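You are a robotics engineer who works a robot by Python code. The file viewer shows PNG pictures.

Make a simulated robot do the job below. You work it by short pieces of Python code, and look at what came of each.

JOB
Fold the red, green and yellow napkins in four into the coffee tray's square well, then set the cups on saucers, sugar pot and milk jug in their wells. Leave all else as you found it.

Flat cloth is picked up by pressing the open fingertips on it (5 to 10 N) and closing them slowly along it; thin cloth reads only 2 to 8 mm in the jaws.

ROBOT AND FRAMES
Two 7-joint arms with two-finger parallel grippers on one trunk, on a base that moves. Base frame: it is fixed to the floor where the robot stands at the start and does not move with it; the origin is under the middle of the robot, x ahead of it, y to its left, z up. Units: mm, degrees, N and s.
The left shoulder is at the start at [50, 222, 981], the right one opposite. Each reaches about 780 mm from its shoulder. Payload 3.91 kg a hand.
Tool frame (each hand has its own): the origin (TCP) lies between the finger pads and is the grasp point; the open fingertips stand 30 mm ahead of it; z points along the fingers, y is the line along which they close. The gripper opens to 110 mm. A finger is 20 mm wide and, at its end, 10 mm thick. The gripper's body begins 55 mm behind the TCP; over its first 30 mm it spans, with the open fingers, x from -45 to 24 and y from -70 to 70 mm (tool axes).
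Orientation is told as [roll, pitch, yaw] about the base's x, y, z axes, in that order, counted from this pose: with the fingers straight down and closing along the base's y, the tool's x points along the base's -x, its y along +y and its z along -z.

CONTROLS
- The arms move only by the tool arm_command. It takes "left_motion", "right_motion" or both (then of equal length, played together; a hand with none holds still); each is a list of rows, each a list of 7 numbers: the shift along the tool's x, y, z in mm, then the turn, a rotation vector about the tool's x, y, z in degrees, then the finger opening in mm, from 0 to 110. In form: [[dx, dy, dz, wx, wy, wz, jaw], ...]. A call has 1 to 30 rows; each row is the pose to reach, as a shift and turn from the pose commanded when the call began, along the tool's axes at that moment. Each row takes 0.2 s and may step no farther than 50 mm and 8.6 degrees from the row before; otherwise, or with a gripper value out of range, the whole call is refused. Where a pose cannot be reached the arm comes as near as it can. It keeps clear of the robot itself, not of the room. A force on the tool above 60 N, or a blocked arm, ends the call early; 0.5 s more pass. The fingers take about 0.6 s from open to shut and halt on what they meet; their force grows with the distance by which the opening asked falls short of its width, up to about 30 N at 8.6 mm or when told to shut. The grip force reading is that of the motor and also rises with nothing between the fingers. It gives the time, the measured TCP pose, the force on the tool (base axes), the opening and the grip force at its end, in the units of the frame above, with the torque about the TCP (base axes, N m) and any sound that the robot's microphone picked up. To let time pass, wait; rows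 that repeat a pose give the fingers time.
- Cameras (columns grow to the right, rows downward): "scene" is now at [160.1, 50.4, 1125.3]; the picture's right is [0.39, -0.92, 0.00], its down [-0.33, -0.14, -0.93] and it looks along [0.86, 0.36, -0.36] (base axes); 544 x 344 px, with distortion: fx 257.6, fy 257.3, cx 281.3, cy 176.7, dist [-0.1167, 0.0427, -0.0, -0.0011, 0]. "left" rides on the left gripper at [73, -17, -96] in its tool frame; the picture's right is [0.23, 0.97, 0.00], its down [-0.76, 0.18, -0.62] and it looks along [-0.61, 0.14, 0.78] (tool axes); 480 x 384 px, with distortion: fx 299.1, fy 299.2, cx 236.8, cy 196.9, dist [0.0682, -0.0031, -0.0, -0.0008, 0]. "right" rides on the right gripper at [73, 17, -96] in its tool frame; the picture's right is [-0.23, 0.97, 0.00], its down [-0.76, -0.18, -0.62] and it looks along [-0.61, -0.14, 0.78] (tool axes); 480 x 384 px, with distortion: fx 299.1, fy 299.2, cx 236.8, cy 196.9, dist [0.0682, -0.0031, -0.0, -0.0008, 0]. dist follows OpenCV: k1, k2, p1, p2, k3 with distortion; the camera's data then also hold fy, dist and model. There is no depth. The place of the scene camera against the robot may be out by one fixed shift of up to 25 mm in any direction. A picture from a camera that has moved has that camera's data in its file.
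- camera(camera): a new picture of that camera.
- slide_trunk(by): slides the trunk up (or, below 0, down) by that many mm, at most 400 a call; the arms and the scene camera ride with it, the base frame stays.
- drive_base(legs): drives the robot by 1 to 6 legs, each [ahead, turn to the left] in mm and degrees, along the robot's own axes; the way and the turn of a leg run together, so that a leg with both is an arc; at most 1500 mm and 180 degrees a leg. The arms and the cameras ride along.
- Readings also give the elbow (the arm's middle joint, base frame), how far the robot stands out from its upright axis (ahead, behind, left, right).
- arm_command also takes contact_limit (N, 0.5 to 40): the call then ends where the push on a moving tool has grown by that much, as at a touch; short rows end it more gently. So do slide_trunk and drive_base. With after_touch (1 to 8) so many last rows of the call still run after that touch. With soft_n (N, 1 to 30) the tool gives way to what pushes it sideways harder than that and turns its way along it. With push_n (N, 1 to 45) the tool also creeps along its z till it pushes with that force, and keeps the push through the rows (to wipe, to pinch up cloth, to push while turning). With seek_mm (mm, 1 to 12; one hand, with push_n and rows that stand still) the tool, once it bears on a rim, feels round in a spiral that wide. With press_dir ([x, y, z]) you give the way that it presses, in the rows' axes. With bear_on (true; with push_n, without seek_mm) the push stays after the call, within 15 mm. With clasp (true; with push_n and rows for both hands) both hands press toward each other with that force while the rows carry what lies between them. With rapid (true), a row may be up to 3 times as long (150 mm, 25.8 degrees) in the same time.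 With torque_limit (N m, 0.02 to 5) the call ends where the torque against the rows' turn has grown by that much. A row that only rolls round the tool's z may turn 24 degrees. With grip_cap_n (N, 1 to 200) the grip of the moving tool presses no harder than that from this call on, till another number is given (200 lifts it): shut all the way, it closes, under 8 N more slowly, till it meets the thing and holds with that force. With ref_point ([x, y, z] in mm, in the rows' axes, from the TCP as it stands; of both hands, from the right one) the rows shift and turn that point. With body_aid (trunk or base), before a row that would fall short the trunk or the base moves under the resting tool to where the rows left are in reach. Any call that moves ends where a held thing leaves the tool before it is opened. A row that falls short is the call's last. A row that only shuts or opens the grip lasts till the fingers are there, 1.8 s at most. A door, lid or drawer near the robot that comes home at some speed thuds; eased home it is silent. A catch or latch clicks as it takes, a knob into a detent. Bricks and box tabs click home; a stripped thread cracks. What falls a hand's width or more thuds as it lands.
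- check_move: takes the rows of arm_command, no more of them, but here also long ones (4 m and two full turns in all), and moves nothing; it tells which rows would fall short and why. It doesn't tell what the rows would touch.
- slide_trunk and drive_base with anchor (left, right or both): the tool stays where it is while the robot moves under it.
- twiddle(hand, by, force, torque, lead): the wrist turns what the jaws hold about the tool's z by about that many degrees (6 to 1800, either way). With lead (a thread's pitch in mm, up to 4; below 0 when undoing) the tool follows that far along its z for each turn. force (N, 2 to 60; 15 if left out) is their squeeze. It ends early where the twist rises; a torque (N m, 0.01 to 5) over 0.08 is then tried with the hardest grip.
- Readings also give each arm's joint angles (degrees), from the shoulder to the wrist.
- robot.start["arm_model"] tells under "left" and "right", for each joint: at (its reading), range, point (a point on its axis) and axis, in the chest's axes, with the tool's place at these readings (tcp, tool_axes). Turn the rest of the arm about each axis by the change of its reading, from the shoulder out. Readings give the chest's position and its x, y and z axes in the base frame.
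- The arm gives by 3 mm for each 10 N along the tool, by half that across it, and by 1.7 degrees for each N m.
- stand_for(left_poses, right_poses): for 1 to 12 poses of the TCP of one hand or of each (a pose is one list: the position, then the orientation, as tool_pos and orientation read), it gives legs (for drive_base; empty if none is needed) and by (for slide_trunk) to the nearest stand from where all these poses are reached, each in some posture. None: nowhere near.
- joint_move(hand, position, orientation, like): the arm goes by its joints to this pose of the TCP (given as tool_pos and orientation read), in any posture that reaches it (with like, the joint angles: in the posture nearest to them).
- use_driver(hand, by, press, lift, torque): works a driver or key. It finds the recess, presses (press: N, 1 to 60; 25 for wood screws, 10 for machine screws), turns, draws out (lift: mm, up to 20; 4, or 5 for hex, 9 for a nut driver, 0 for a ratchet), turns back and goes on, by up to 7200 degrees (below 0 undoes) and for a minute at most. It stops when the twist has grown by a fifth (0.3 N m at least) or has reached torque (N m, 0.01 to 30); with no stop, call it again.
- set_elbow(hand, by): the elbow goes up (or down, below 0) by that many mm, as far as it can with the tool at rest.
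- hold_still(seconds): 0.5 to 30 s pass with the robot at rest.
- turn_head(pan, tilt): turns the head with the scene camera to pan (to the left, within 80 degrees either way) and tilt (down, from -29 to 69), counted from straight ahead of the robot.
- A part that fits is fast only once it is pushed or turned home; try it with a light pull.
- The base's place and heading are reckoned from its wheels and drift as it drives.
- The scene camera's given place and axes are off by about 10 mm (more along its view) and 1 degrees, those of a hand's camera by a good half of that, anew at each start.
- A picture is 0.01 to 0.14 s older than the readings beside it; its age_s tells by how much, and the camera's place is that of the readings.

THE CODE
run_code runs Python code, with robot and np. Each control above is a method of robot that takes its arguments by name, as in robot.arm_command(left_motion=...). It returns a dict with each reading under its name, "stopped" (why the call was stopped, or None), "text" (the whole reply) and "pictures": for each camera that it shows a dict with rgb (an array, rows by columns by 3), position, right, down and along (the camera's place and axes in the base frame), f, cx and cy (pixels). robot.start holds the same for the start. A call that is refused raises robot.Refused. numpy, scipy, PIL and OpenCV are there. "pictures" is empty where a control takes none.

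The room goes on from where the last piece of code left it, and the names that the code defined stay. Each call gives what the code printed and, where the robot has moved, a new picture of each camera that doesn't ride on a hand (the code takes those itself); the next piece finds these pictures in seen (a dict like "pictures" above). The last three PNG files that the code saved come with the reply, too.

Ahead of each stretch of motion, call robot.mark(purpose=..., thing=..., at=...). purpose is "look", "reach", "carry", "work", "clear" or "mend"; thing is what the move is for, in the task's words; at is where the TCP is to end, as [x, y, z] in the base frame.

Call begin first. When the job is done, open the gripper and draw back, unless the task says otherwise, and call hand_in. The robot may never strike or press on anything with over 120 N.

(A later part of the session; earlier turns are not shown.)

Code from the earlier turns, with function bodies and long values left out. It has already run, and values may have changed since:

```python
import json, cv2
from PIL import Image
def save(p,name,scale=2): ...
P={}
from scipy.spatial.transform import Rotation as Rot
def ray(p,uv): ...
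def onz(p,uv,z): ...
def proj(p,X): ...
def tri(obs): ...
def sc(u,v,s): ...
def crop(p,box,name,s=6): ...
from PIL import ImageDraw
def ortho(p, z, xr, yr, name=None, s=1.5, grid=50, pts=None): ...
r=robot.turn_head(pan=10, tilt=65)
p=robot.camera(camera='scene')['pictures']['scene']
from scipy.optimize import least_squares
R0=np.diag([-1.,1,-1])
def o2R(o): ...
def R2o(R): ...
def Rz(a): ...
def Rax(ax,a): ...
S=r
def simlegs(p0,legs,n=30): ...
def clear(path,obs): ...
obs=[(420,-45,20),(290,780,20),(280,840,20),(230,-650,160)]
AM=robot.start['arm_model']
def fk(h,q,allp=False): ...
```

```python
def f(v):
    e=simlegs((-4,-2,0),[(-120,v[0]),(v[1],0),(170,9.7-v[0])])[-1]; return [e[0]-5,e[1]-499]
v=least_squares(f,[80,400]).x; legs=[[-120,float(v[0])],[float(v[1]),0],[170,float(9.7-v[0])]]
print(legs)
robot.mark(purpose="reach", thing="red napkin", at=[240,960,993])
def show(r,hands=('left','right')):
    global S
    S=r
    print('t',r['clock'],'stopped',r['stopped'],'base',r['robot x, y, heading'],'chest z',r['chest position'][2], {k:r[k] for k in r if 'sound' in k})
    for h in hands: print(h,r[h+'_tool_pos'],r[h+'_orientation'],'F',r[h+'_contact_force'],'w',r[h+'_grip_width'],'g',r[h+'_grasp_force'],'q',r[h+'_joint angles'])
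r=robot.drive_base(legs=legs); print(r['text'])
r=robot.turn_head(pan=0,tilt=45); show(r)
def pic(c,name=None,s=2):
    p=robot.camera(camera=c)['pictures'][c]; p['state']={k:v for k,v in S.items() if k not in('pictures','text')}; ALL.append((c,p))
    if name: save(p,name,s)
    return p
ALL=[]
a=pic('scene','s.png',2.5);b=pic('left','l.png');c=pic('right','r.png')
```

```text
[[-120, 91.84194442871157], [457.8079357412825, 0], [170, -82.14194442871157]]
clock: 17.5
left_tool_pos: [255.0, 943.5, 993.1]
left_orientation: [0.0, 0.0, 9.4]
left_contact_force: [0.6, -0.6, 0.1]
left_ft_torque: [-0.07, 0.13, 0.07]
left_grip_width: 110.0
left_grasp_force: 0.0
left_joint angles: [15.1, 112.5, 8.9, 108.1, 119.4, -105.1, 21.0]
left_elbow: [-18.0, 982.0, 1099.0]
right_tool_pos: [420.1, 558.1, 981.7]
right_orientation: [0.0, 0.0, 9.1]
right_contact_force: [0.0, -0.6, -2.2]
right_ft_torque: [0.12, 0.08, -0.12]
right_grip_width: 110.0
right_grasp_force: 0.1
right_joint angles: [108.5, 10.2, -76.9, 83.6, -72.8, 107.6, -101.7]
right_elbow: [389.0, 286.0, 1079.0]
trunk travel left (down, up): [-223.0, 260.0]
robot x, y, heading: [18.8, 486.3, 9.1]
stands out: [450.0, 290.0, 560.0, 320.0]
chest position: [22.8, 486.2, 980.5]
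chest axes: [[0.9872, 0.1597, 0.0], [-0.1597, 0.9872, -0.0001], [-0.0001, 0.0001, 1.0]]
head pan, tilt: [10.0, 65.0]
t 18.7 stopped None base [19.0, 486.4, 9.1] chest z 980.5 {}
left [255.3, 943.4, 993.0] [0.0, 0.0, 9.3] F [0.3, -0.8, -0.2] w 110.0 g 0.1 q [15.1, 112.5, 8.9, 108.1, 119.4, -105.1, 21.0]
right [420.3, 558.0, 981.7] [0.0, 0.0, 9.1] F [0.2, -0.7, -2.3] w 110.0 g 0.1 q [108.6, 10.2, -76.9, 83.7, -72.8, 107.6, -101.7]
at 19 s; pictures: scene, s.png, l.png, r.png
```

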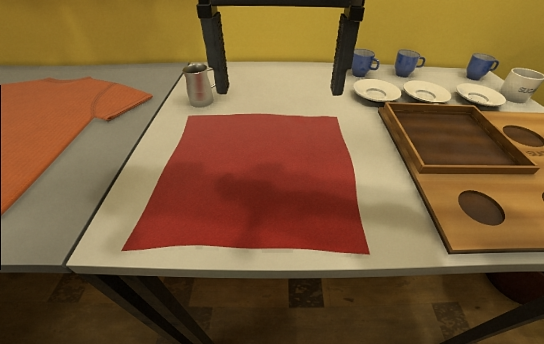

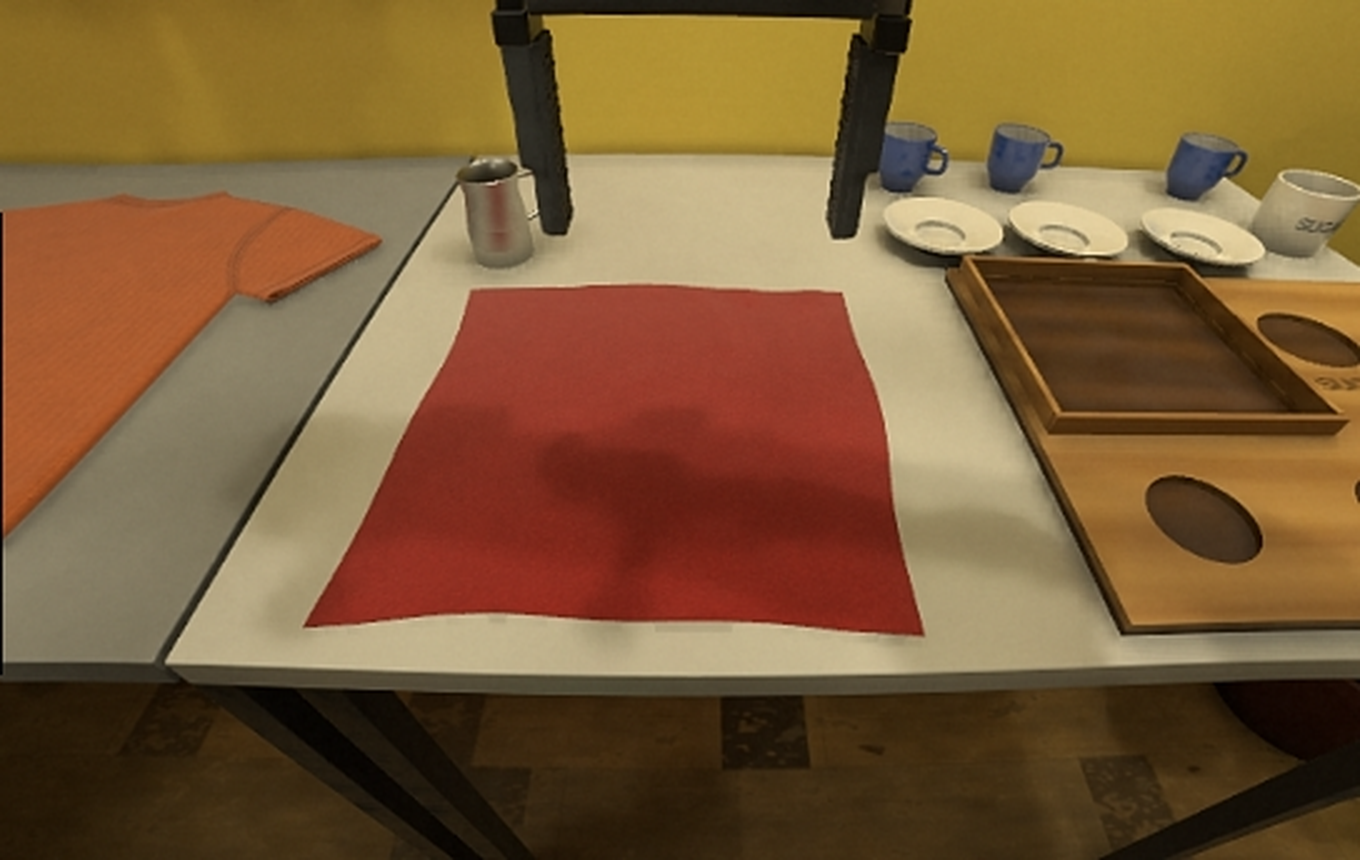

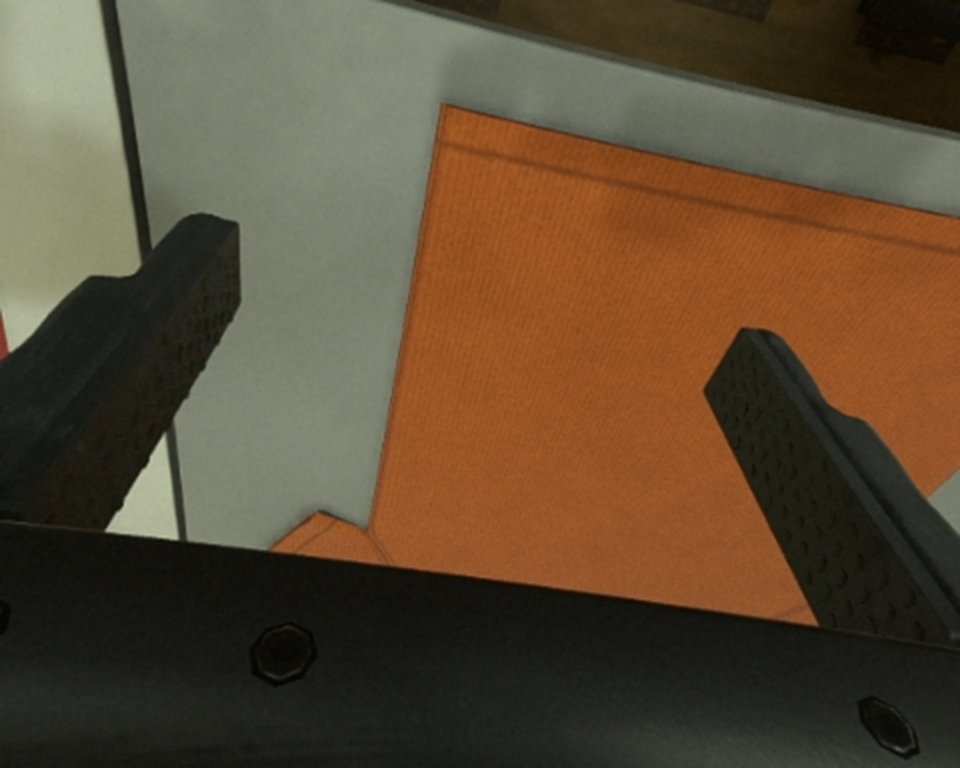

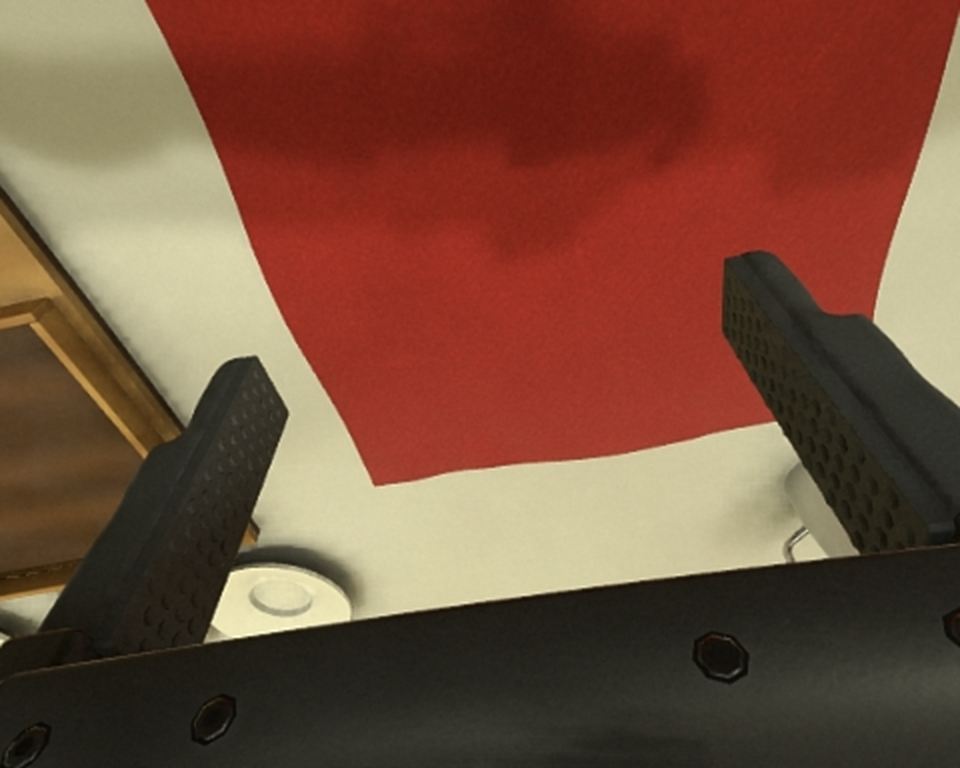

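```python
def frame(st):
    ca=np.array(st['chest axes']); h=np.degrees(np.arctan2(ca[0][1],ca[0][0]))
    c=np.array(st['chest position'],float).copy(); c[2]=0
    return c,h
def toL(p,st=None):
    c,h=frame(st or p['state']);R=Rz(-h);q=dict(p)
    q['position']=R@(p['position']-c)
    for k in('right','down','along'): q[k]=R@p[k]
    return q
def poseL(h,st=None):
    st=st or S;c,hd=frame(st);R=Rz(-hd)
    return R@(np.array(st[h+'_tool_pos'])-c), R@o2R(st[h+'_orientation'])
def toB(p):
    c,h=frame(S); return [round(float(x),1) for x in Rz(h)@np.array(p,float)+c]
aL,bL,cL=toL(a),toL(b),toL(c)
ortho(aL,790,(250,850),(-550,400),'o1.png',1.4)
ortho(cL,790,(250,850),(-550,400),'o2.png',1.4)
pr,Rr=poseL('right')
tips=[pr+Rr@np.array([x,y,30]) for x in(10,-10) for y in(65,55,-55,-65)]
print(proj(aL,tips)); print(proj(cL,tips))
pl,Rl=poseL('left');print(proj(bL,[pl+Rl@np.array([x,y,30]) for x in(10,-10) for y in(65,55,-55,-65)]))
crop(a,(200,60,360,110),'c1.png',8)
```

```text
[[210.   93. ]
 [219.6  92.8]
 [327.   92.6]
 [336.7  92.8]
 [213.8  84.4]
 [222.9  84.2]
 [324.5  84.1]
 [333.7  84.2]]
[[379.8 104.8]
 [355.  110.3]
 [120.9 160. ]
 [101.7 163.9]
 [376.7 145.7]
 [354.2 150.2]
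 [138.8 192. ]
 [121.  195.3]]
[[369.5 164.8]
 [350.3 160.9]
 [116.1 110.9]
 [ 91.1 105.3]
 [350.4 196.1]
 [332.6 192.7]
 [117.1 150.8]
 [ 94.4 146.3]]
at 19 s; pictures: o1.png, o2.png, c1.png
```

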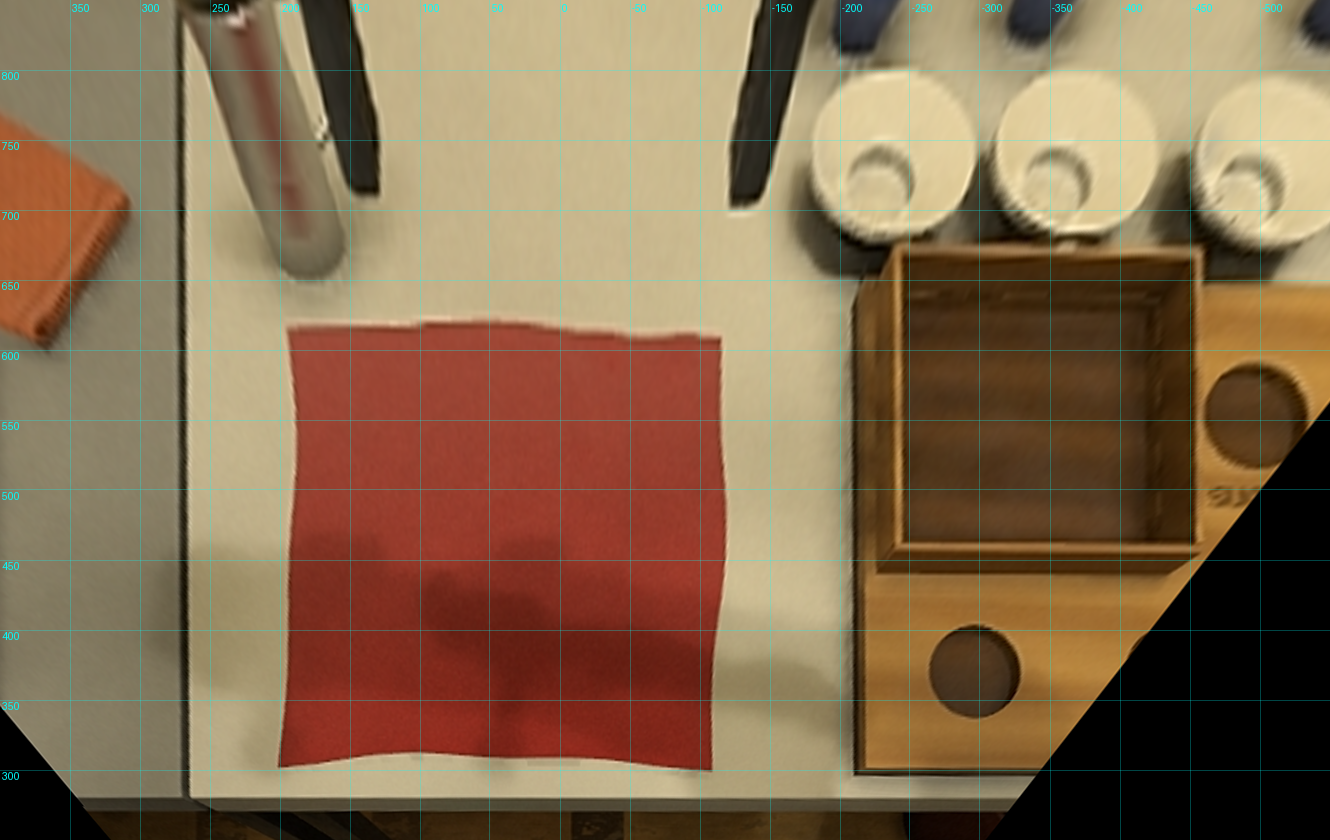

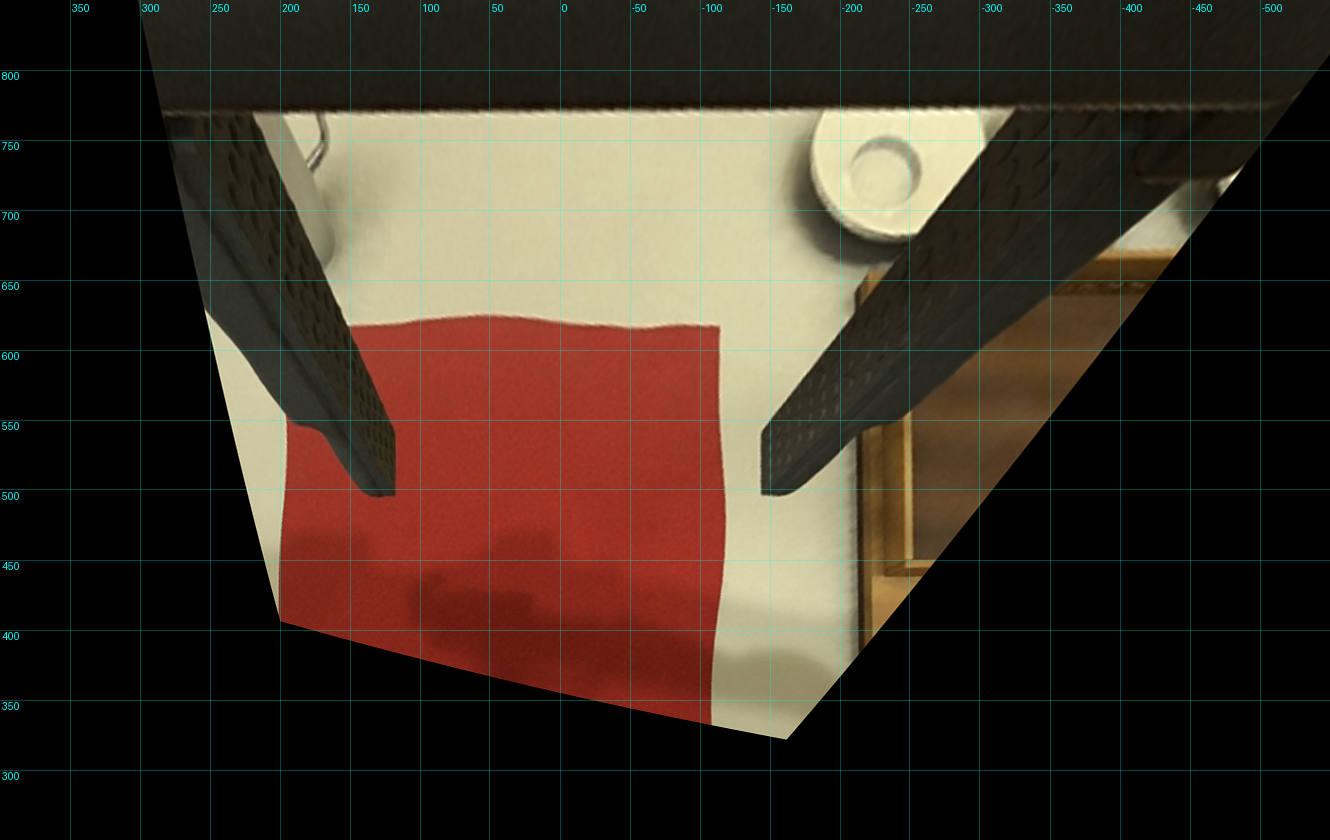

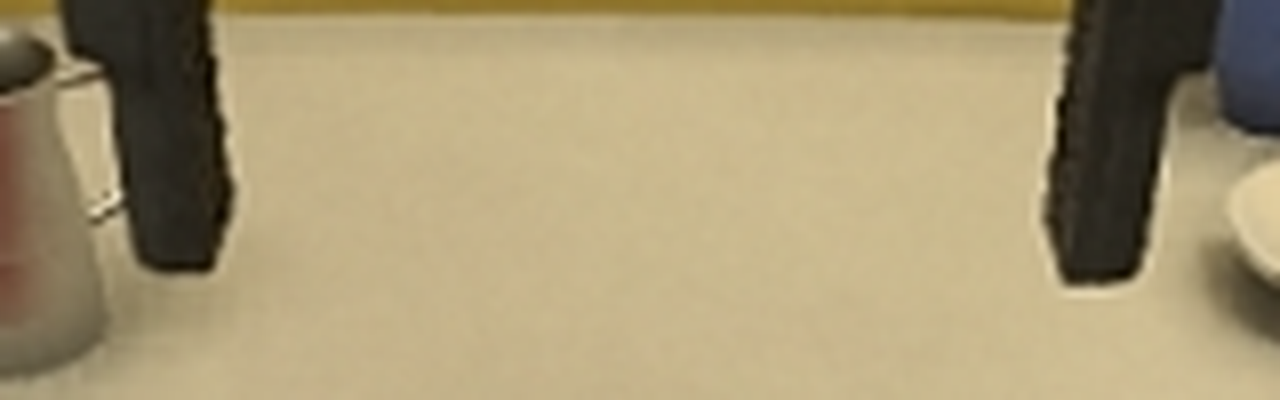

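```python
for k in P: P[k]['state']={kk:v for kk,v in robot.start.items() if kk not in('pictures','text','arm_model')}
CAL={'scene':np.zeros(9),'left':np.zeros(9),'right':np.zeros(9)}
def corr(p,cam,cal=None):
    e=(cal or CAL)[cam];q=dict(p)
    M=np.stack([p['right'],p['down'],p['along']],1)
    U,_,Vt=np.linalg.svd(M);M=U@Vt
    q['position']=p['position']+M@e[:3]+(e[6:9] if cam=='scene' else 0)
    M=M@Rot.from_rotvec(np.radians(e[3:6])).as_matrix()
    q['right'],q['down'],q['along']=M.T
    return q
def L(p,cam): return corr(toL(p),cam)
def subpix(p,uv,w=3):
    g=cv2.cvtColor(p['rgb'],cv2.COLOR_RGB2GRAY).astype('f4')
    return cv2.cornerSubPix(g,np.array([[uv]],'f4'),(w,w),(-1,-1),(3,50,1e-3))[0,0].astype(float)
OBS=[] # cam,pic,id or (hand,sx,sy),uv,sigma
def add(cam,p,i,uv,sig=0.7,ref=True):
    u2=subpix(p,uv) if ref else np.array(uv,float)
    if np.linalg.norm(u2-uv)>2: u2=np.array(uv,float)
    OBS.append((cam,toL(p),i,u2,sig))
# fingertips in hand cameras
for sx,sy,uv in[(1,1,(724,259)),(1,-1,(257,357)),(-1,1,(723,332)),(-1,-1,(289,413))]: add('right',c,('right',sx,sy),sc(*uv,2),1.0,False)
for sx,sy,uv in[(1,1,(742,329)),(1,-1,(238,222)),(-1,1,(704,391)),(-1,-1,(241,299))]: add('left',b,('left',sx,sy),sc(*uv,2),1.0,False)
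add('scene',a,('right',1,1),(200+216/8-.5,60+273/8-.5),0.7,False);add('scene',a,('right',1,-1),(200+1060/8-.5,60+284/8-.5),0.7,False)
add('scene',a,('right',-1,1),(200+235/8-.5,60+198/8-.5),1,False);add('scene',a,('right',-1,-1),(200+1043/8-.5,60+215/8-.5),1,False)
# stand 0
add('scene',P['scene'],'T0nr',sc(197,584,2));add('left',P['left'],'T0nr',sc(553,164,2));add('scene',P['scene2'],'T0nr',sc(750,597,2.5));add('scene',P['scene3'],'T0nr',sc(985,855,2.5));add('scene',P['scene5'],'T0nr',sc(10,185,2.5),1.5,False)
add('scene',P['scene'],'T0fr',sc(389,420,2));add('left',P['left'],'T0fr',sc(489,562,2));add('scene',P['scene2'],'T0fr',sc(969,487,2.5));add('scene',P['scene3'],'T0fr',sc(1259,757,2.5))
add('scene',P['scene'],'B0c',sc(294,607,2),1,False);add('left',P['left'],'B0c',sc(328,146,2),1,False);add('scene',P['scene2'],'B0c',sc(846,665,2.5),1,False);add('scene',P['scene5'],'B0c',sc(172,176,2.5),1,False)
add('scene',P['scene'],'B0milk',sc(759,492,2),1,False);add('right',P['right'],'B0milk',sc(592,493,2),1,False)
add('scene',P['scene'],'B0w3',sc(758,629,2),1,False);add('right',P['right'],'B0w3',sc(530,250,2),1.3,False);add('scene',P['scene5'],'B0w3',sc(804,90,2.5),1,False)
add('scene',P['scene'],'B0w2',sc(578,598,2),1,False);add('right',P['right'],'B0w2',sc(846,121,2),1.3,False);add('scene',P['scene5'],'B0w2',sc(566,87,2.5),1,False)
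add('right',P['right'],'T0tc',sc(278,159,2),1,False);add('scene',P['scene5'],'T0tc',sc(978,213,2.5),1,False)
add('right',P['right'],'B0rc',sc(322,186,2),1,False);add('scene',P['scene5'],'B0rc',sc(953,176,2.5),1,False)
# stand 1
add('scene',a,'T1fr',sc(843,293,2.5));add('right',c,'T1fr',sc(375,486,2))
add('scene',a,'X1wc',sc(1057,417,2.5),1.2,False);add('right',c,'X1wc',sc(38,312,2),2,False)
add('scene',a,'T1shirt',sc(270,301,2.5),1,False);add('left',b,'T1shirt',sc(319,512,2),1.2,False)
ZT=None
def BA(verbose=True):
    ids=sorted({o[2] for o in OBS if isinstance(o[2],str)})
    X0=[]
    for i in ids:
        oo=[(corr(o[1],o[0]),o[3]) for o in OBS if o[2]==i]
        X0.append(tri(oo)[0] if (i[0]=='X') else onz(oo[0][0],oo[0][1],790 if i[0]=='T' else 800))
    def unpack(v): return {'scene':v[:9],'left':np.r_[v[9:15],0,0,0],'right':np.r_[v[15:21],0,0,0]},v[21:25],v[25:].reshape(-1,3)
    def res(v):
        cal,(zt,zb,hw,tz),X=unpack(v);r=[]
        for cam,p,i,uv,sg in OBS:
            if isinstance(i,str): x=X[ids.index(i)]
            else:
                pp,RR=poseL(i[0],p['state']);x=pp+RR@np.array([i[1]*hw,i[2]*p['state'][i[0]+'_grip_width']/2,tz])
            r+=list((proj(corr(p,cam,cal),x)[0]-uv)/sg)
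        for i,x in zip(ids,X):
            if i[0]=='T': r.append((x[2]-zt)/1.0)
            if i[0]=='B': r.append((x[2]-zb)/0.5)
        r+=list(v[:9]/[7,7,10,.8,.8,.8,10,10,10])+list(v[9:15]/[4,4,7,.5,.5,.5])+list(v[15:21]/[4,4,7,.5,.5,.5])+[(hw-9.5)/1,(tz-30)/.7]
        if ZT: r.append((zt-ZT)/0.7)
        return np.array(r)
    s=least_squares(res,np.r_[CAL['scene'],CAL['left'][:6],CAL['right'][:6],790,800,9,30,np.ravel(X0)],loss='soft_l1',f_scale=1.5)
    cal,g,X=unpack(s.x);CAL.update(cal)
    if verbose:
        with np.printoptions(precision=2): print(cal,g)
        for i,x in zip(ids,X):print(i,x)
        print([(o[0],o[2],np.round(s.fun[2*k:2*k+2]*o[4],1)) for k,o in enumerate(OBS) if np.abs(s.fun[2*k:2*k+2]).max()>1.5])
        cov=np.linalg.inv(s.jac.T@s.jac);print('sd',np.sqrt(np.diag(cov))[:25])
    return dict(zip(ids,X))
XX=BA()
```

```text
{'scene': array([-2.25, -9.15, -6.72, -0.47,  0.3 , -0.55, -3.58,  4.43, -5.86]), 'left': array([-3.95, -2.3 , 10.09, -0.23, -0.53, -0.19,  0.  ,  0.  ,  0.  ]), 'right': array([-3.38, -7.59, -0.1 ,  0.06,  0.08,  0.25,  0.  ,  0.  ,  0.  ])} [799.71 809.42   9.23  29.78]
B0c [327.8 349.2 809.3]
B0milk [625.4  31.  809.4]
B0rc [400.  -62.3 809.4]
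B0w2 [427.2 154.3 809.5]
B0w3 [450.5  21.2 809.5]
T0fr [611.9 491.3 799.7]
T0nr [313.9 447.5 800.1]
T0tc [387.6 -79.4 799.5]
T1fr [ 595.  -107.7  799.7]
T1shirt [582.6 361.  799.6]
X1wc [ 424.2 -210.2  821.7]
[]
sd [2.3 2.  1.5 0.3 0.2 0.1 1.5 2.2 2.5 1.3 0.9 0.8 0.3 0.5 0.2 0.9 1.  0.8 0.3 0.3 0.2 2.  1.7 0.2 0.7]
at 19 s; pictures: none, as the robot has not moved
```

```python
ZTAB=800
aL=L(a,'scene');cL=L(c,'right')
ortho(aL,800,(250,850),(-550,400),'o1.png',1.4)
print(onz(aL,[subpix(a,sc(*u,2.5)) for u in[(304,627),(923,634),(843,293),(471,290)]],801))
print(onz(aL,[sc(*u,2.5) for u in[(1057,413),(1340,413),(1190,263),(970,258)]],828))
print(onz(aL,[sc(*u,2.5) for u in[(1049,433),(1338,433)]],810))
def rows_from(h,poses,jaws,st=None):
    p0,Rr=poseL(h,st);out=[]
    for (p,R),j in zip(poses,jaws):
        out.append([float(x) for x in np.r_[Rr.T@(p-p0),np.degrees(Rot.from_matrix(Rr.T@R).as_rotvec()),j]])
    return out
from scipy.spatial.transform import Slerp
from scipy.interpolate import PchipInterpolator, CubicSpline
def path(h,wps,n=None,vmax=40,wmax=7.5,ease=True,start=None):
    # wps: list of (pos,R,jaw); smooth path through them
    p0,Rr=start or poseL(h);j0=min(110,max(0,S[h+'_grip_width'])) if JAW.get(h) is None else JAW[h]
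    Ps=np.array([p0]+[np.array(w[0],float) for w in wps]);Rs=[Rr]+[w[1] for w in wps];J=[j0]+[w[2] for w in wps]
    d=[max(np.linalg.norm(Ps[i+1]-Ps[i])/vmax,np.degrees(Rot.from_matrix(Rs[i].T@Rs[i+1]).magnitude())/wmax,0.05) for i in range(len(wps))]
    t=np.r_[0,np.cumsum(d)];T=t[-1]
    N=n or max(1,int(np.ceil(T*(1.15 if ease else 1.02))))
    f=PchipInterpolator(t,Ps,axis=0);sl=Slerp(t,Rot.from_matrix(np.array(Rs)))
    w=np.ones(N)
    if ease and N>=5: w[0]=w[-1]=0.5
    if ease and N>=9: w[0]=w[-1]=0.4;w[1]=w[-2]=0.8
    s=np.minimum(np.cumsum(w)/w.sum()*T,T)
    return [(f(x),sl(x).as_matrix()) for x in s],[float(np.interp(x,t,J)) for x in s]
JAW={'left':110,'right':110}
def plan(left=None,right=None,n=None,**kw):
    W={h:w for h,w in(('left',left),('right',right)) if w}
    N=n or max(len(path(h,w,**kw)[0]) for h,w in W.items())
    while True:
        PP={h:path(h,w,N,**kw) for h,w in W.items()};ok=True
        for h,(ps,js) in PP.items():
            q=[poseL(h)]+ps
            for i in range(N):
                if np.linalg.norm(q[i+1][0]-q[i][0])>49 or np.degrees(Rot.from_matrix(q[i][1].T@q[i+1][1]).magnitude())>8.4: ok=False
        if ok: return PP
        N+=1
def chk(left=None,right=None,**kw):
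    PP=plan(left,right,**kw)
    m={h+'_motion':rows_from(h,*PP[h]) for h in PP}
    N=len(list(m.values())[0])
    if N>30:
        idx=np.round(np.linspace(0,N-1,30)).astype(int); m={k:[v[i] for i in idx] for k,v in m.items()}
    r=robot.check_move(**m);print(N,r['text'])
def go(left=None,right=None,n=None,vmax=40,wmax=7.5,ease=True,hold=0,quiet=False,**kw):
    PP=plan(left,right,n,vmax=vmax,wmax=wmax,ease=ease)
    PP={h:(ps+[ps[-1]]*hold,js+[js[-1]]*hold) for h,(ps,js) in PP.items()}
    return run(PP,quiet=quiet,**kw)
def run(PP,quiet=False,**kw):
    global S
    N=len(list(PP.values())[0][0]);k=int(np.ceil(N/30));m=int(np.ceil(N/k))
    for i in range(0,N,m):
        mo={h+'_motion':rows_from(h,PP[h][0][i:i+m],PP[h][1][i:i+m]) for h in PP}
        r=robot.arm_command(**mo,**kw);S=r
        for h in PP: JAW[h]=PP[h][1][min(i+m,N)-1]
        if r['stopped']: break
    if not quiet: rep(PP.keys())
    return r
def rep(hs=('left','right')):
    r=S;c_,hd=frame(r)
    extra=[l for l in r['text'].split('\n') if not any(l.startswith(x) for x in('clock','left_','right_','trunk travel','robot x','stands out','chest','head pan'))]
    print('t',r['clock'],'stopped:',r['stopped'],'chestz',r['chest position'][2],extra)
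    for h in hs:
        p,R=poseL(h);print(' ',h,p,R2o(R),'F',Rz(-hd)@np.array(r[h+'_contact_force']),'w',r[h+'_grip_width'],'g',r[h+'_grasp_force'],'q',np.round(r[h+'_joint angles']).astype(int))
def O(yaw=0,pitch=0,roll=0): return Rax([1,0,0],roll)@Rax([0,1,0],pitch)@Rz(yaw)@R0
rep()
chk(left=[((572,165,870),O(-90),36)],right=[((572,-88,870),O(90),36)])
chk(left=[((572,165,830),O(-90),36),((450,168,950),O(-90),0),((305,170,845),O(-90,-15),0)],right=[((572,-88,830),O(90),36),((450,-85,950),O(90),0),((305,-82,845),O(90,-15),0)])
```

```text
[[ 292.7  199.7  801. ]
 [ 292.7 -102.   801. ]
 [ 592.2 -106.3  801. ]
 [ 591.8  192.8  801. ]]
[[ 422.1 -207.9  828. ]
 [ 425.9 -401.4  828. ]
 [ 611.7 -405.4  828. ]
 [ 604.7 -208.9  828. ]]
[[ 423.2 -210.5  810. ]
 [ 426.1 -414.3  810. ]]
t 18.7 stopped: None chestz 980.5 []
  left [302.3 414.4 993. ] [0.  0.  0.1] F [ 0.2 -0.8 -0.2] w 110.0 g 0.1 q [  15  112    9  108  119 -105   21]
  right [403.7   7.6 981.7] [ 0.   0.  -0.1] F [ 0.1 -0.7 -2.3] w 110.0 g 0.1 q [ 109   10  -77   84  -73  108 -102]
14 left hand would fall short: row 12, 13, 14 (row 12: joint 1, 2 at its end (1 is at the shoulder); short by 26.0 mm and 6.0 degrees; another posture of the arm reaches the last pose; with body_aid the robot looks for a place from which the rows are in reach)
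right hand would fall short: row 9, 10, 11, 12, 13, 14 (row 9: joint 7 at its end (1 is at the shoulder); short by 19.0 mm and 8.0 degrees; another posture of the arm reaches the last pose; with body_aid the robot looks for a place from which the rows are in reach)
31 left hand would fall short: row 11, 12, 13, 14, 15, 16, 17, 18, 19, 20 (row 11: joint 1, 2 at its end (1 is at the shoulder); short by 17.0 mm and 5.0 degrees; the last pose is in reach with the trunk moved by -50.0 mm; with body_aid the robot looks for a place from which the rows are in reach)
right hand would fall short: row 9, 10, 11, 12, 13, 14, 15, 16, 17, 18, 19, 20, 21, 22, 23, 24, 25, 26, 27, 28 (row 9: joint 7 at its end (1 is at the shoulder); short by 4.0 mm and 2.0 degrees; another posture of the arm reaches the last pose; with body_aid the robot looks for a place from which the rows are in reach)
at 19 s; pictures: scene, o1.png
```

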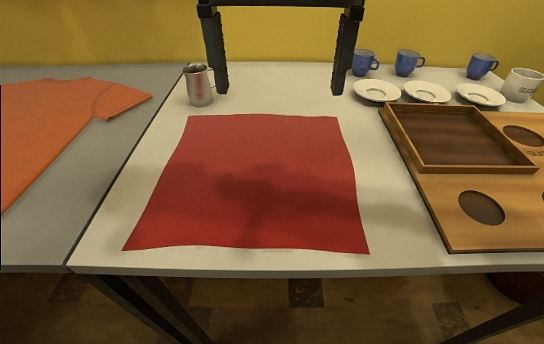

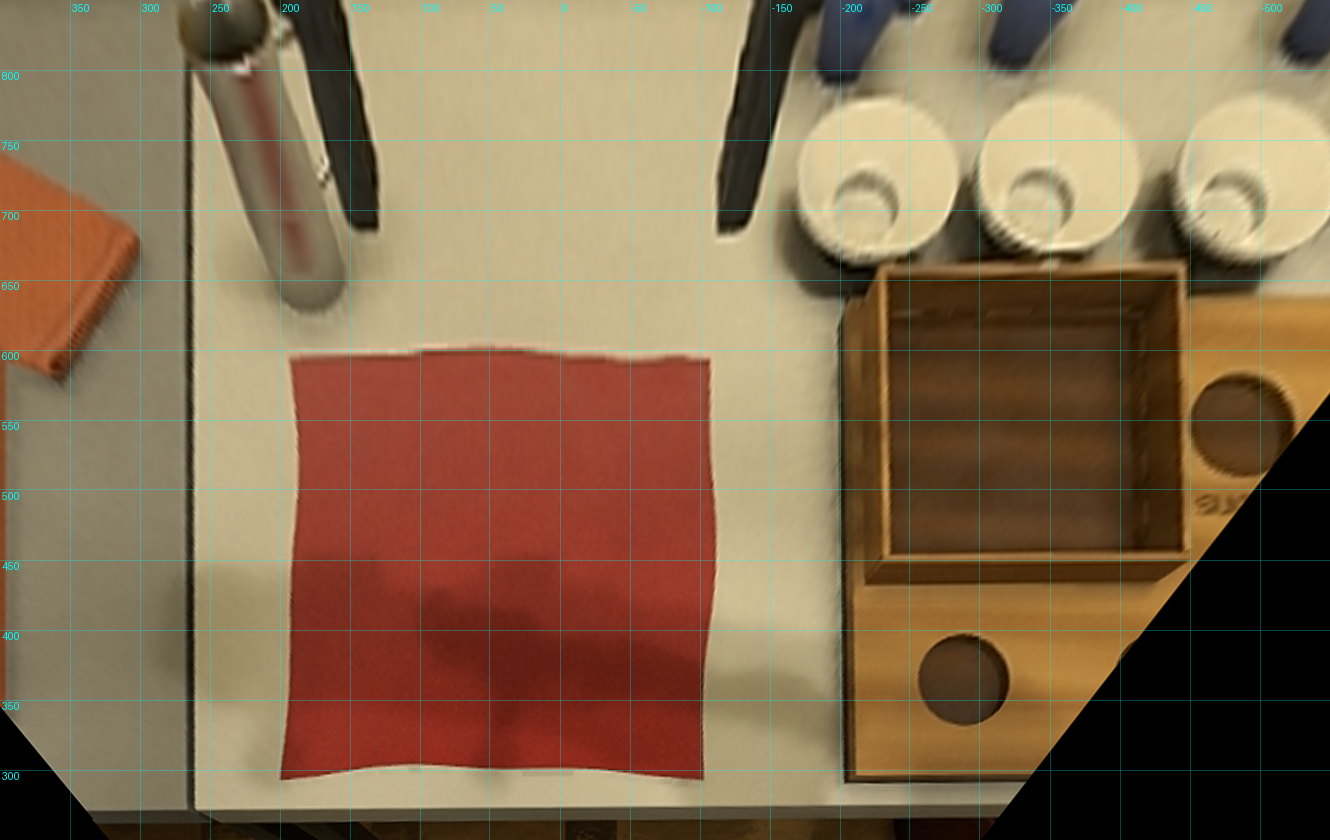

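```python
def ik(h,p,R,q0,cz=None,wreg=0.02,elb=None):
    cz=cz or S['chest position'][2]
    rg=np.array(AM[h]['range']);q0=np.clip(np.array(q0,float),rg[:,0]+1,rg[:,1]-1)
    mid=rg.mean(1);half=(rg[:,1]-rg[:,0])/2
    def f(q):
        pp,RR,pts=fk(h,q,True)
        r=list(pp+[0,0,cz]-p)+list(np.degrees(Rot.from_matrix(RR@R.T).as_rotvec())*3)+list(wreg*(q-q0))+list(2*((q-mid)/half)**6)
        if elb is not None: r.append(0.2*(pts[3][2]-elb))
        return np.array(r)
    s=least_squares(f,q0,bounds=(rg[:,0],rg[:,1]))
    return s.x,np.linalg.norm(s.fun[:6]),fk(h,s.x,True)[2][3]
qg=[95,25,-70,55,100,-90,0]
for h,sg in(('left',1),('right',-1)):
  for q3 in (-70,70):
    q=np.array(qg);q[2]=q3
    print(h,q3)
    for p,R in [((572,165 if sg>0 else -88,900),O(-90*sg)),((572,165 if sg>0 else -88,830),O(-90*sg)),((450,165 if sg>0 else -88,950),O(-90*sg)),((305,165 if sg>0 else -88,845),O(-90*sg,-15))]:
        q,e,el=ik(h,np.array(p),R,q,1060);print(q,round(e,1),el)
```

```text
left -70
[ 94.3  23.5 -92.   60.5  93.6 -91.7 -53. ] 0.0 [330.2 322.5  20.4]
[ 88.5  23.2 -95.8  60.2  92.  -83.8 -53. ] 0.0 [331.2 321.3  -9.4]
[108.1  39.9 -99.1  98.7 104.1 -90.6 -32.3] 0.0 [279.8 398.1  72.1]
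[  95.9   53.1 -104.8  144.    69.2  -81.9    3.1] 2.3 [243.5 448.7  14.9]
left 70
[  80.9   20.9  -64.5   60.5   71.1 -104.7  -54.7] 0.0 [332.2 311.5 -36.6]
[ 79.1  22.7 -76.9  60.2  76.9 -92.6 -53.9] 0.0 [327.9 319.  -48.7]
[101.6  40.4 -90.4  98.7  99.9 -95.7 -31.2] 0.0 [284.8 399.7  48.3]
[ 91.   53.8 -99.8 144.   68.5 -84.7   2. ] 2.3 [241.9 450.6   0.2]
right -70
[ 94.1  12.2 -91.8  54.1  93.8 -91.6 -48.1] 0.0 [ 344.4 -265.4   20.6]
[ 88.3  11.9 -95.8  53.8  92.3 -84.1 -48.2] 0.0 [ 345.1 -264.1  -10.9]
[107.2  27.4 -97.8  93.8 105.2 -89.3 -24.7] 0.0 [ 311.9 -341.5   78.2]
[  97.1   32.4 -104.4  137.9   71.6  -82.8   17.6] 0.1 [ 310.2 -365.3   27.3]
right 70
[  81.8    9.6  -64.4   54.1   68.7 -104.3  -50. ] 0.0 [ 344.6 -254.1  -33.9]
[ 79.5  11.3 -76.6  53.8  75.  -92.9 -49.1] 0.0 [ 341.5 -261.6  -49.3]
[100.9  27.7 -89.5  93.8 100.1 -94.9 -23.4] 0.0 [ 317.7 -343.    51.9]
[  93.    33.2 -100.7  137.9   70.5  -86.1   16.4] 0.1 [ 309.7 -368.5   10. ]
at 19 s; pictures: none, as the robot has not moved
```

```python
def overlay(p,curves,box,name,s=8):
    im=Image.fromarray(p['rgb']).crop(box); im=im.resize((im.width*s,im.height*s),Image.BICUBIC);d=ImageDraw.Draw(im)
    for cv in curves:
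        uv=(proj(p,cv)-box[:2]+.5)*s
        if len(uv)==1: d.ellipse([uv[0,0]-3,uv[0,1]-3,uv[0,0]+3,uv[0,1]+3],outline=(255,0,255))
        else: d.line([tuple(u) for u in uv],fill=(0,255,0),width=1)
    im.save(name)
def circ(x,y,z,r,n=48): 
    t=np.linspace(0,2*np.pi,n);return np.stack([x+r*np.cos(t),y+r*np.sin(t),z+0*t],1)
print(onz(aL,sc(502,267,2.5),800))
for z in(870,880,890):print(onz(aL,sc(488,169,2.5),z))
overlay(aL,[circ(652,183,800,25),circ(652,183,875,22)],(160,45,240,120),'c1.png',10)
```

```text
[628.8 175.5 800. ]
[666.2 182.2 870. ]
[641.5 173.8 880. ]
[616.8 165.5 890. ]
at 19 s; pictures: c1.png
```

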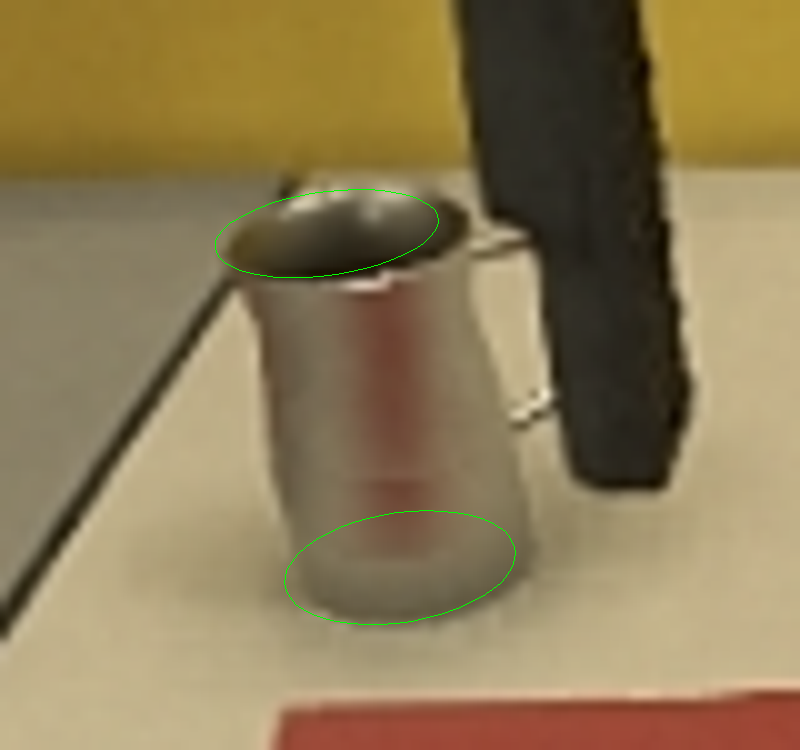

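```python
def jm(h,p,R,like=None):
    global S
    c_,hd=frame(S)
    kw={} if like is None else {'like':[float(x) for x in like]}
    S=robot.joint_move(hand=h,position=toB(p),orientation=[float(x) for x in R2o(Rz(hd)@R)],**kw);rep([h])
def mark(pu,th,p): robot.mark(purpose=pu,thing=th,at=toB(p))
mark('reach','red napkin',(567,171,830))
S=robot.slide_trunk(by=110);rep([])
ql=ik('left',np.array((520,171,975)),O(-90),[100,30,-92,70,98,-92,-45])[0];qr=ik('right',np.array((520,-84,975)),O(90),[100,20,-92,70,98,-92,-45])[0]
print(ql,qr)
jm('right',(520,-84,975),O(90),qr)
jm('left',(520,171,975),O(-90),ql)
chk(left=[((567,171,880),O(-90),36),((567,171,828),O(-90),36),((450,168,950),O(-90),0),((300,175,845),O(-90,-10),0)],right=[((567,-84,880),O(90),36),((567,-84,828),O(90),36),((450,-85,950),O(90),0),((300,-80,845),O(90,-10),0)])
a=pic('scene');b=pic('left','l.png');c=pic('right','r.png')
```

```text
t 20.6 stopped: None chestz 1090.9 []
[105.   32.  -99.7  78.6 102.7 -91.  -44.4] [104.2  19.1 -98.7  72.7 104.  -90.3 -37.4]
t 26.0 stopped: None chestz 1090.7 []
  right [520.1 -84.1 975.3] [-0.1  0.  89.9] F [ 0.2  1.9 -0.5] w 110.0 g 0.0 q [105  19 -99  73 104 -90 -37]
t 30.1 stopped: None chestz 1090.4 []
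  left [520.1 170.6 975.1] [ -0.2   0.1 -89.9] F [-2.1 -0.8 -0.3] w 110.0 g 0.1 q [ 106   32 -102   78  104  -90  -45]
16 every row is in reach
at 30 s; pictures: scene, l.png, r.png
```

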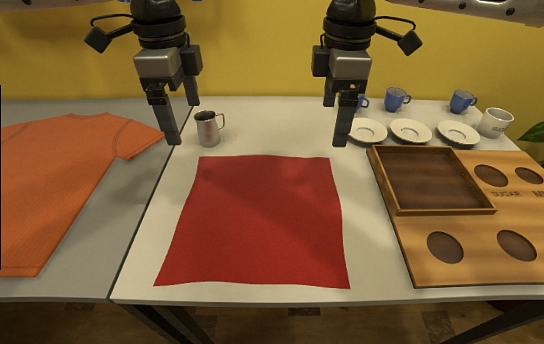

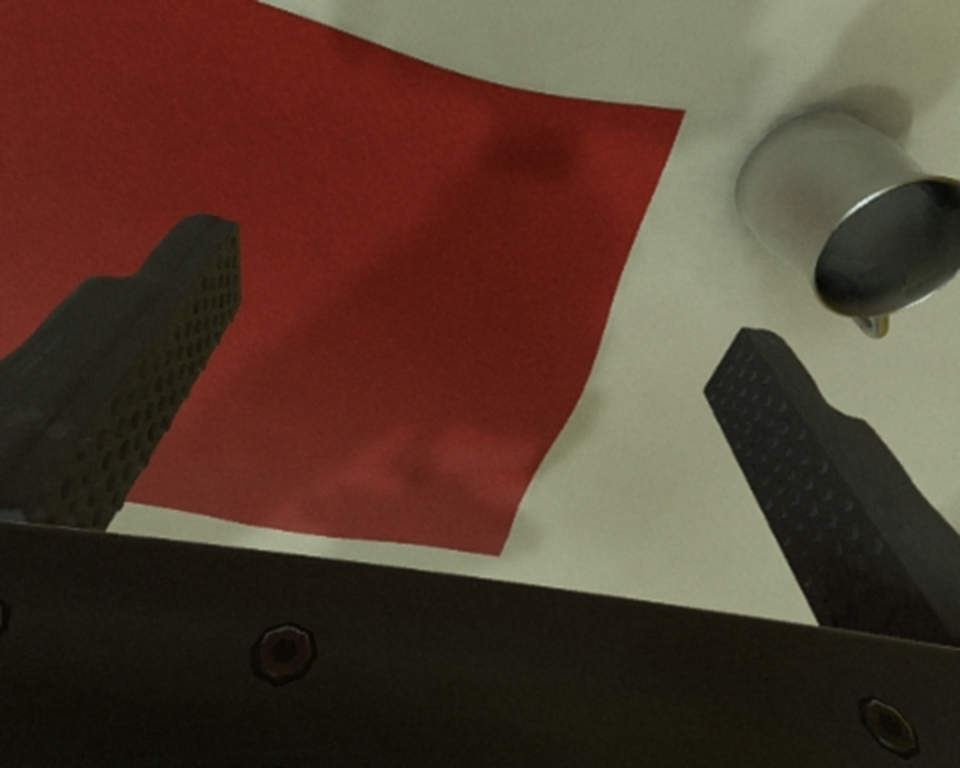

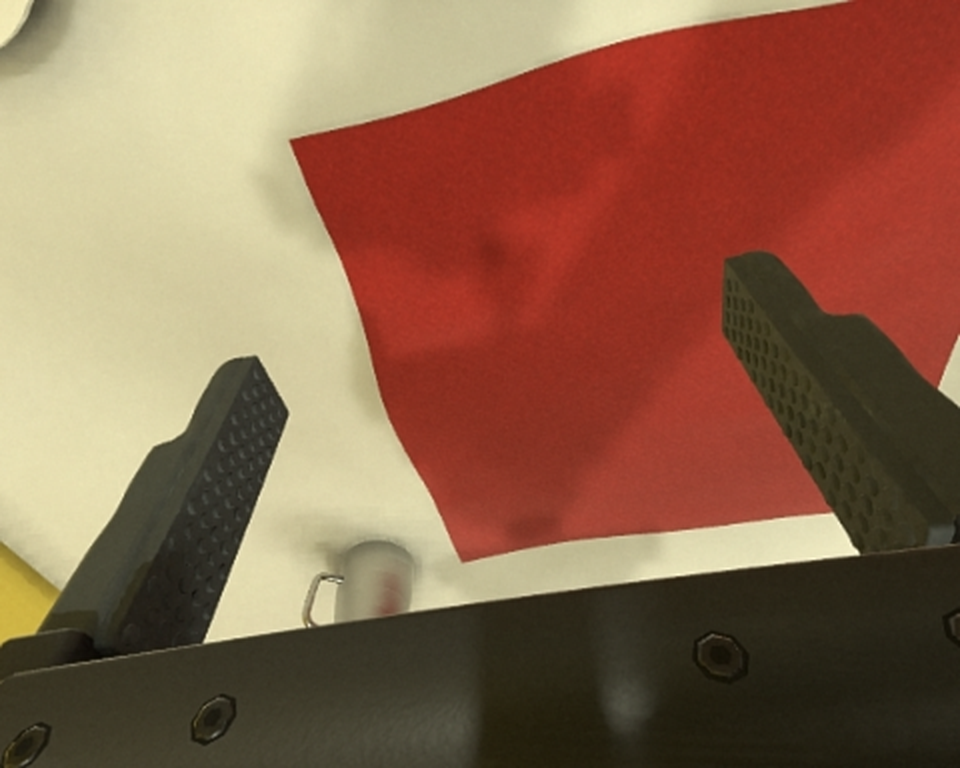

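```python
a1=ALL[0][1]
add('scene',a1,'T1fl',sc(471,290,2.5));add('scene',a1,'T1nl',sc(304,627,2.5));add('scene',a1,'T1nr',sc(923,634,2.5))
add('left',b,'T1fl',sc(685,110,2));add('left',b,'T1fr',sc(501,555,2));add('right',c,'T1fr',sc(290,140,2));add('right',c,'T1fl',sc(463,562,2))
add('scene',a,'T1fl',(198.5,156));add('scene',a,'T1fr',(329.5,158));add('scene',a,'T1nl',(155,285));add('scene',a,'T1nr',(350,289))
XX=BA();print(S['robot x, y, heading'])
crop(a,(130,50,400,170),'c1.png',5)
```

```text
{'scene': array([-1.79, -9.7 , -6.34, -0.46,  0.16, -0.59, -3.87,  4.29, -6.2 ]), 'left': array([-5.25, -2.47, 10.17, -0.29, -0.05, -0.07,  0.  ,  0.  ,  0.  ]), 'right': array([-4.46, -7.66, -0.07,  0.02,  0.47,  0.24,  0.  ,  0.  ,  0.  ])} [799.03 808.99   9.23  29.77]
B0c [327.9 350.4 808.9]
B0milk [626.6  32.4 809. ]
B0rc [400.5 -61.8 808.9]
B0w2 [427.4 155.2 809.1]
B0w3 [451.   21.9 809. ]
T0fr [612.7 493.9 799. ]
T0nr [313.9 448.9 799.5]
T0tc [388.3 -79.  798.7]
T1fl [594.7 195.  799. ]
T1fr [ 596.5 -106.5  798.9]
T1nl [293.9 199.9 799.1]
T1nr [ 293.9 -102.3  799.1]
T1shirt [583.2 363.  798.8]
X1wc [ 425.7 -210.1  820.5]
[('scene', 'T1nl', array([-1.6,  0.3]))]
sd [1.9 2.  1.4 0.2 0.1 0.1 1.2 1.9 2.3 0.7 0.7 0.8 0.2 0.2 0.2 0.7 0.7 0.8 0.2 0.2 0.2 1.4 1.5 0.2 0.7]
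[18.9, 486.3, 9.1]
at 30 s; pictures: c1.png
```

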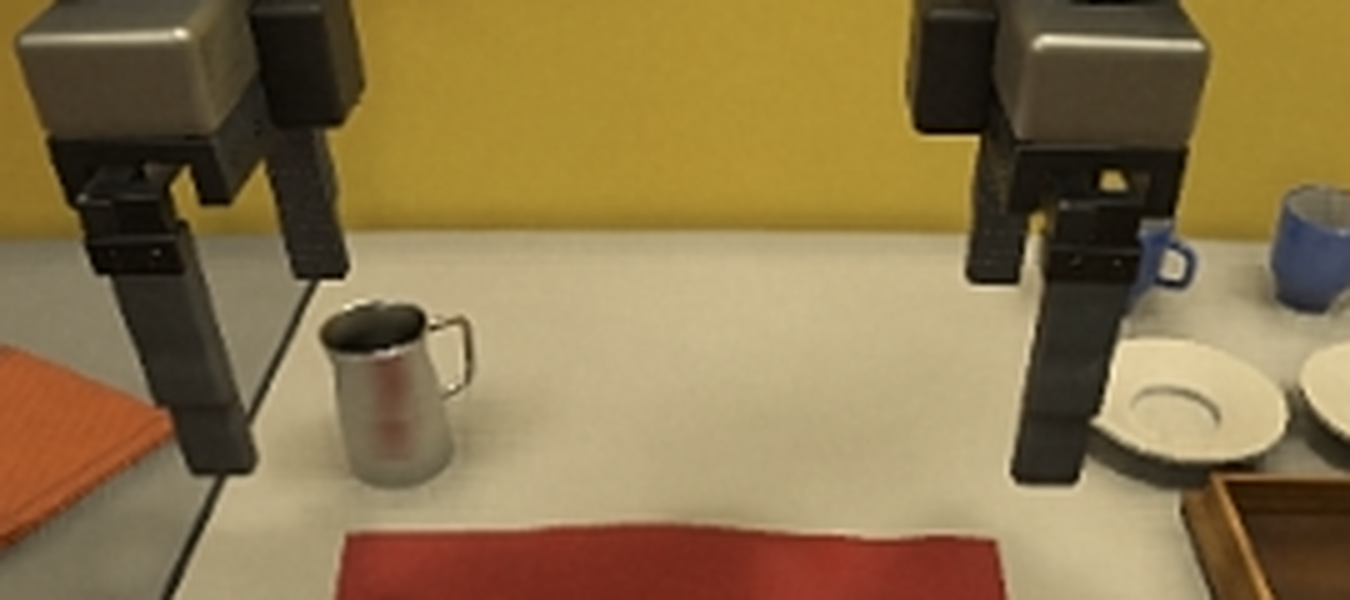

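```python
mark('reach','red napkin',(570,173,829))
go(left=[((562,173,890),O(-90),36),((570,173,836),O(-90),36)],right=[((562,-85,890),O(90),36),((570,-85,836),O(90),36)],vmax=30)
def still(hs,jaws,**kw):
    global S
    S=robot.arm_command(**{h+'_motion':[[0,0,0,0,0,0,float(j)] for j in jaws] for h in hs},**kw)
    for h in hs: JAW[h]=jaws[-1]
    rep(hs);return S
still(['left','right'],[36]*6,push_n=7)
b=pic('left','l.png');c=pic('right','r.png')
```

```text
t 31.8 stopped: None chestz 1089.7 ["left joints allow a turn about the tool's z of: [110.0, -230.0]", "right joints allow a turn about the tool's z of: [220.0, -120.0]"]
  left [570.5 172.9 835.8] [  0.    0.  -89.9] F [-0.6 -1.   0.9] w 35.8 g 0.0 q [  91   23 -106   60   98  -77  -54]
  right [570.2 -84.7 836.2] [ 0.1  0.1 90. ] F [ 2.6  1.5 -0.2] w 35.8 g 0.1 q [  90   10 -104   53   99  -78  -48]
t 33.1 stopped: None chestz 1089.8 ["left joints allow a turn about the tool's z of: [110.0, -230.0]", "right joints allow a turn about the tool's z of: [220.0, -120.0]"]
  left [571.4 173.4 830.7] [  0.1   0.1 -89.9] F [-0.6  0.2  8.5] w 35.8 g 0.1 q [  90   23 -105   60   98  -77  -54]
  right [570.7 -84.4 831.1] [-0.1  0.1 89.9] F [2.1 1.9 5.8] w 35.8 g 0.0 q [  89   10 -104   53   98  -78  -48]
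at 33 s; pictures: scene, l.png, r.png
```

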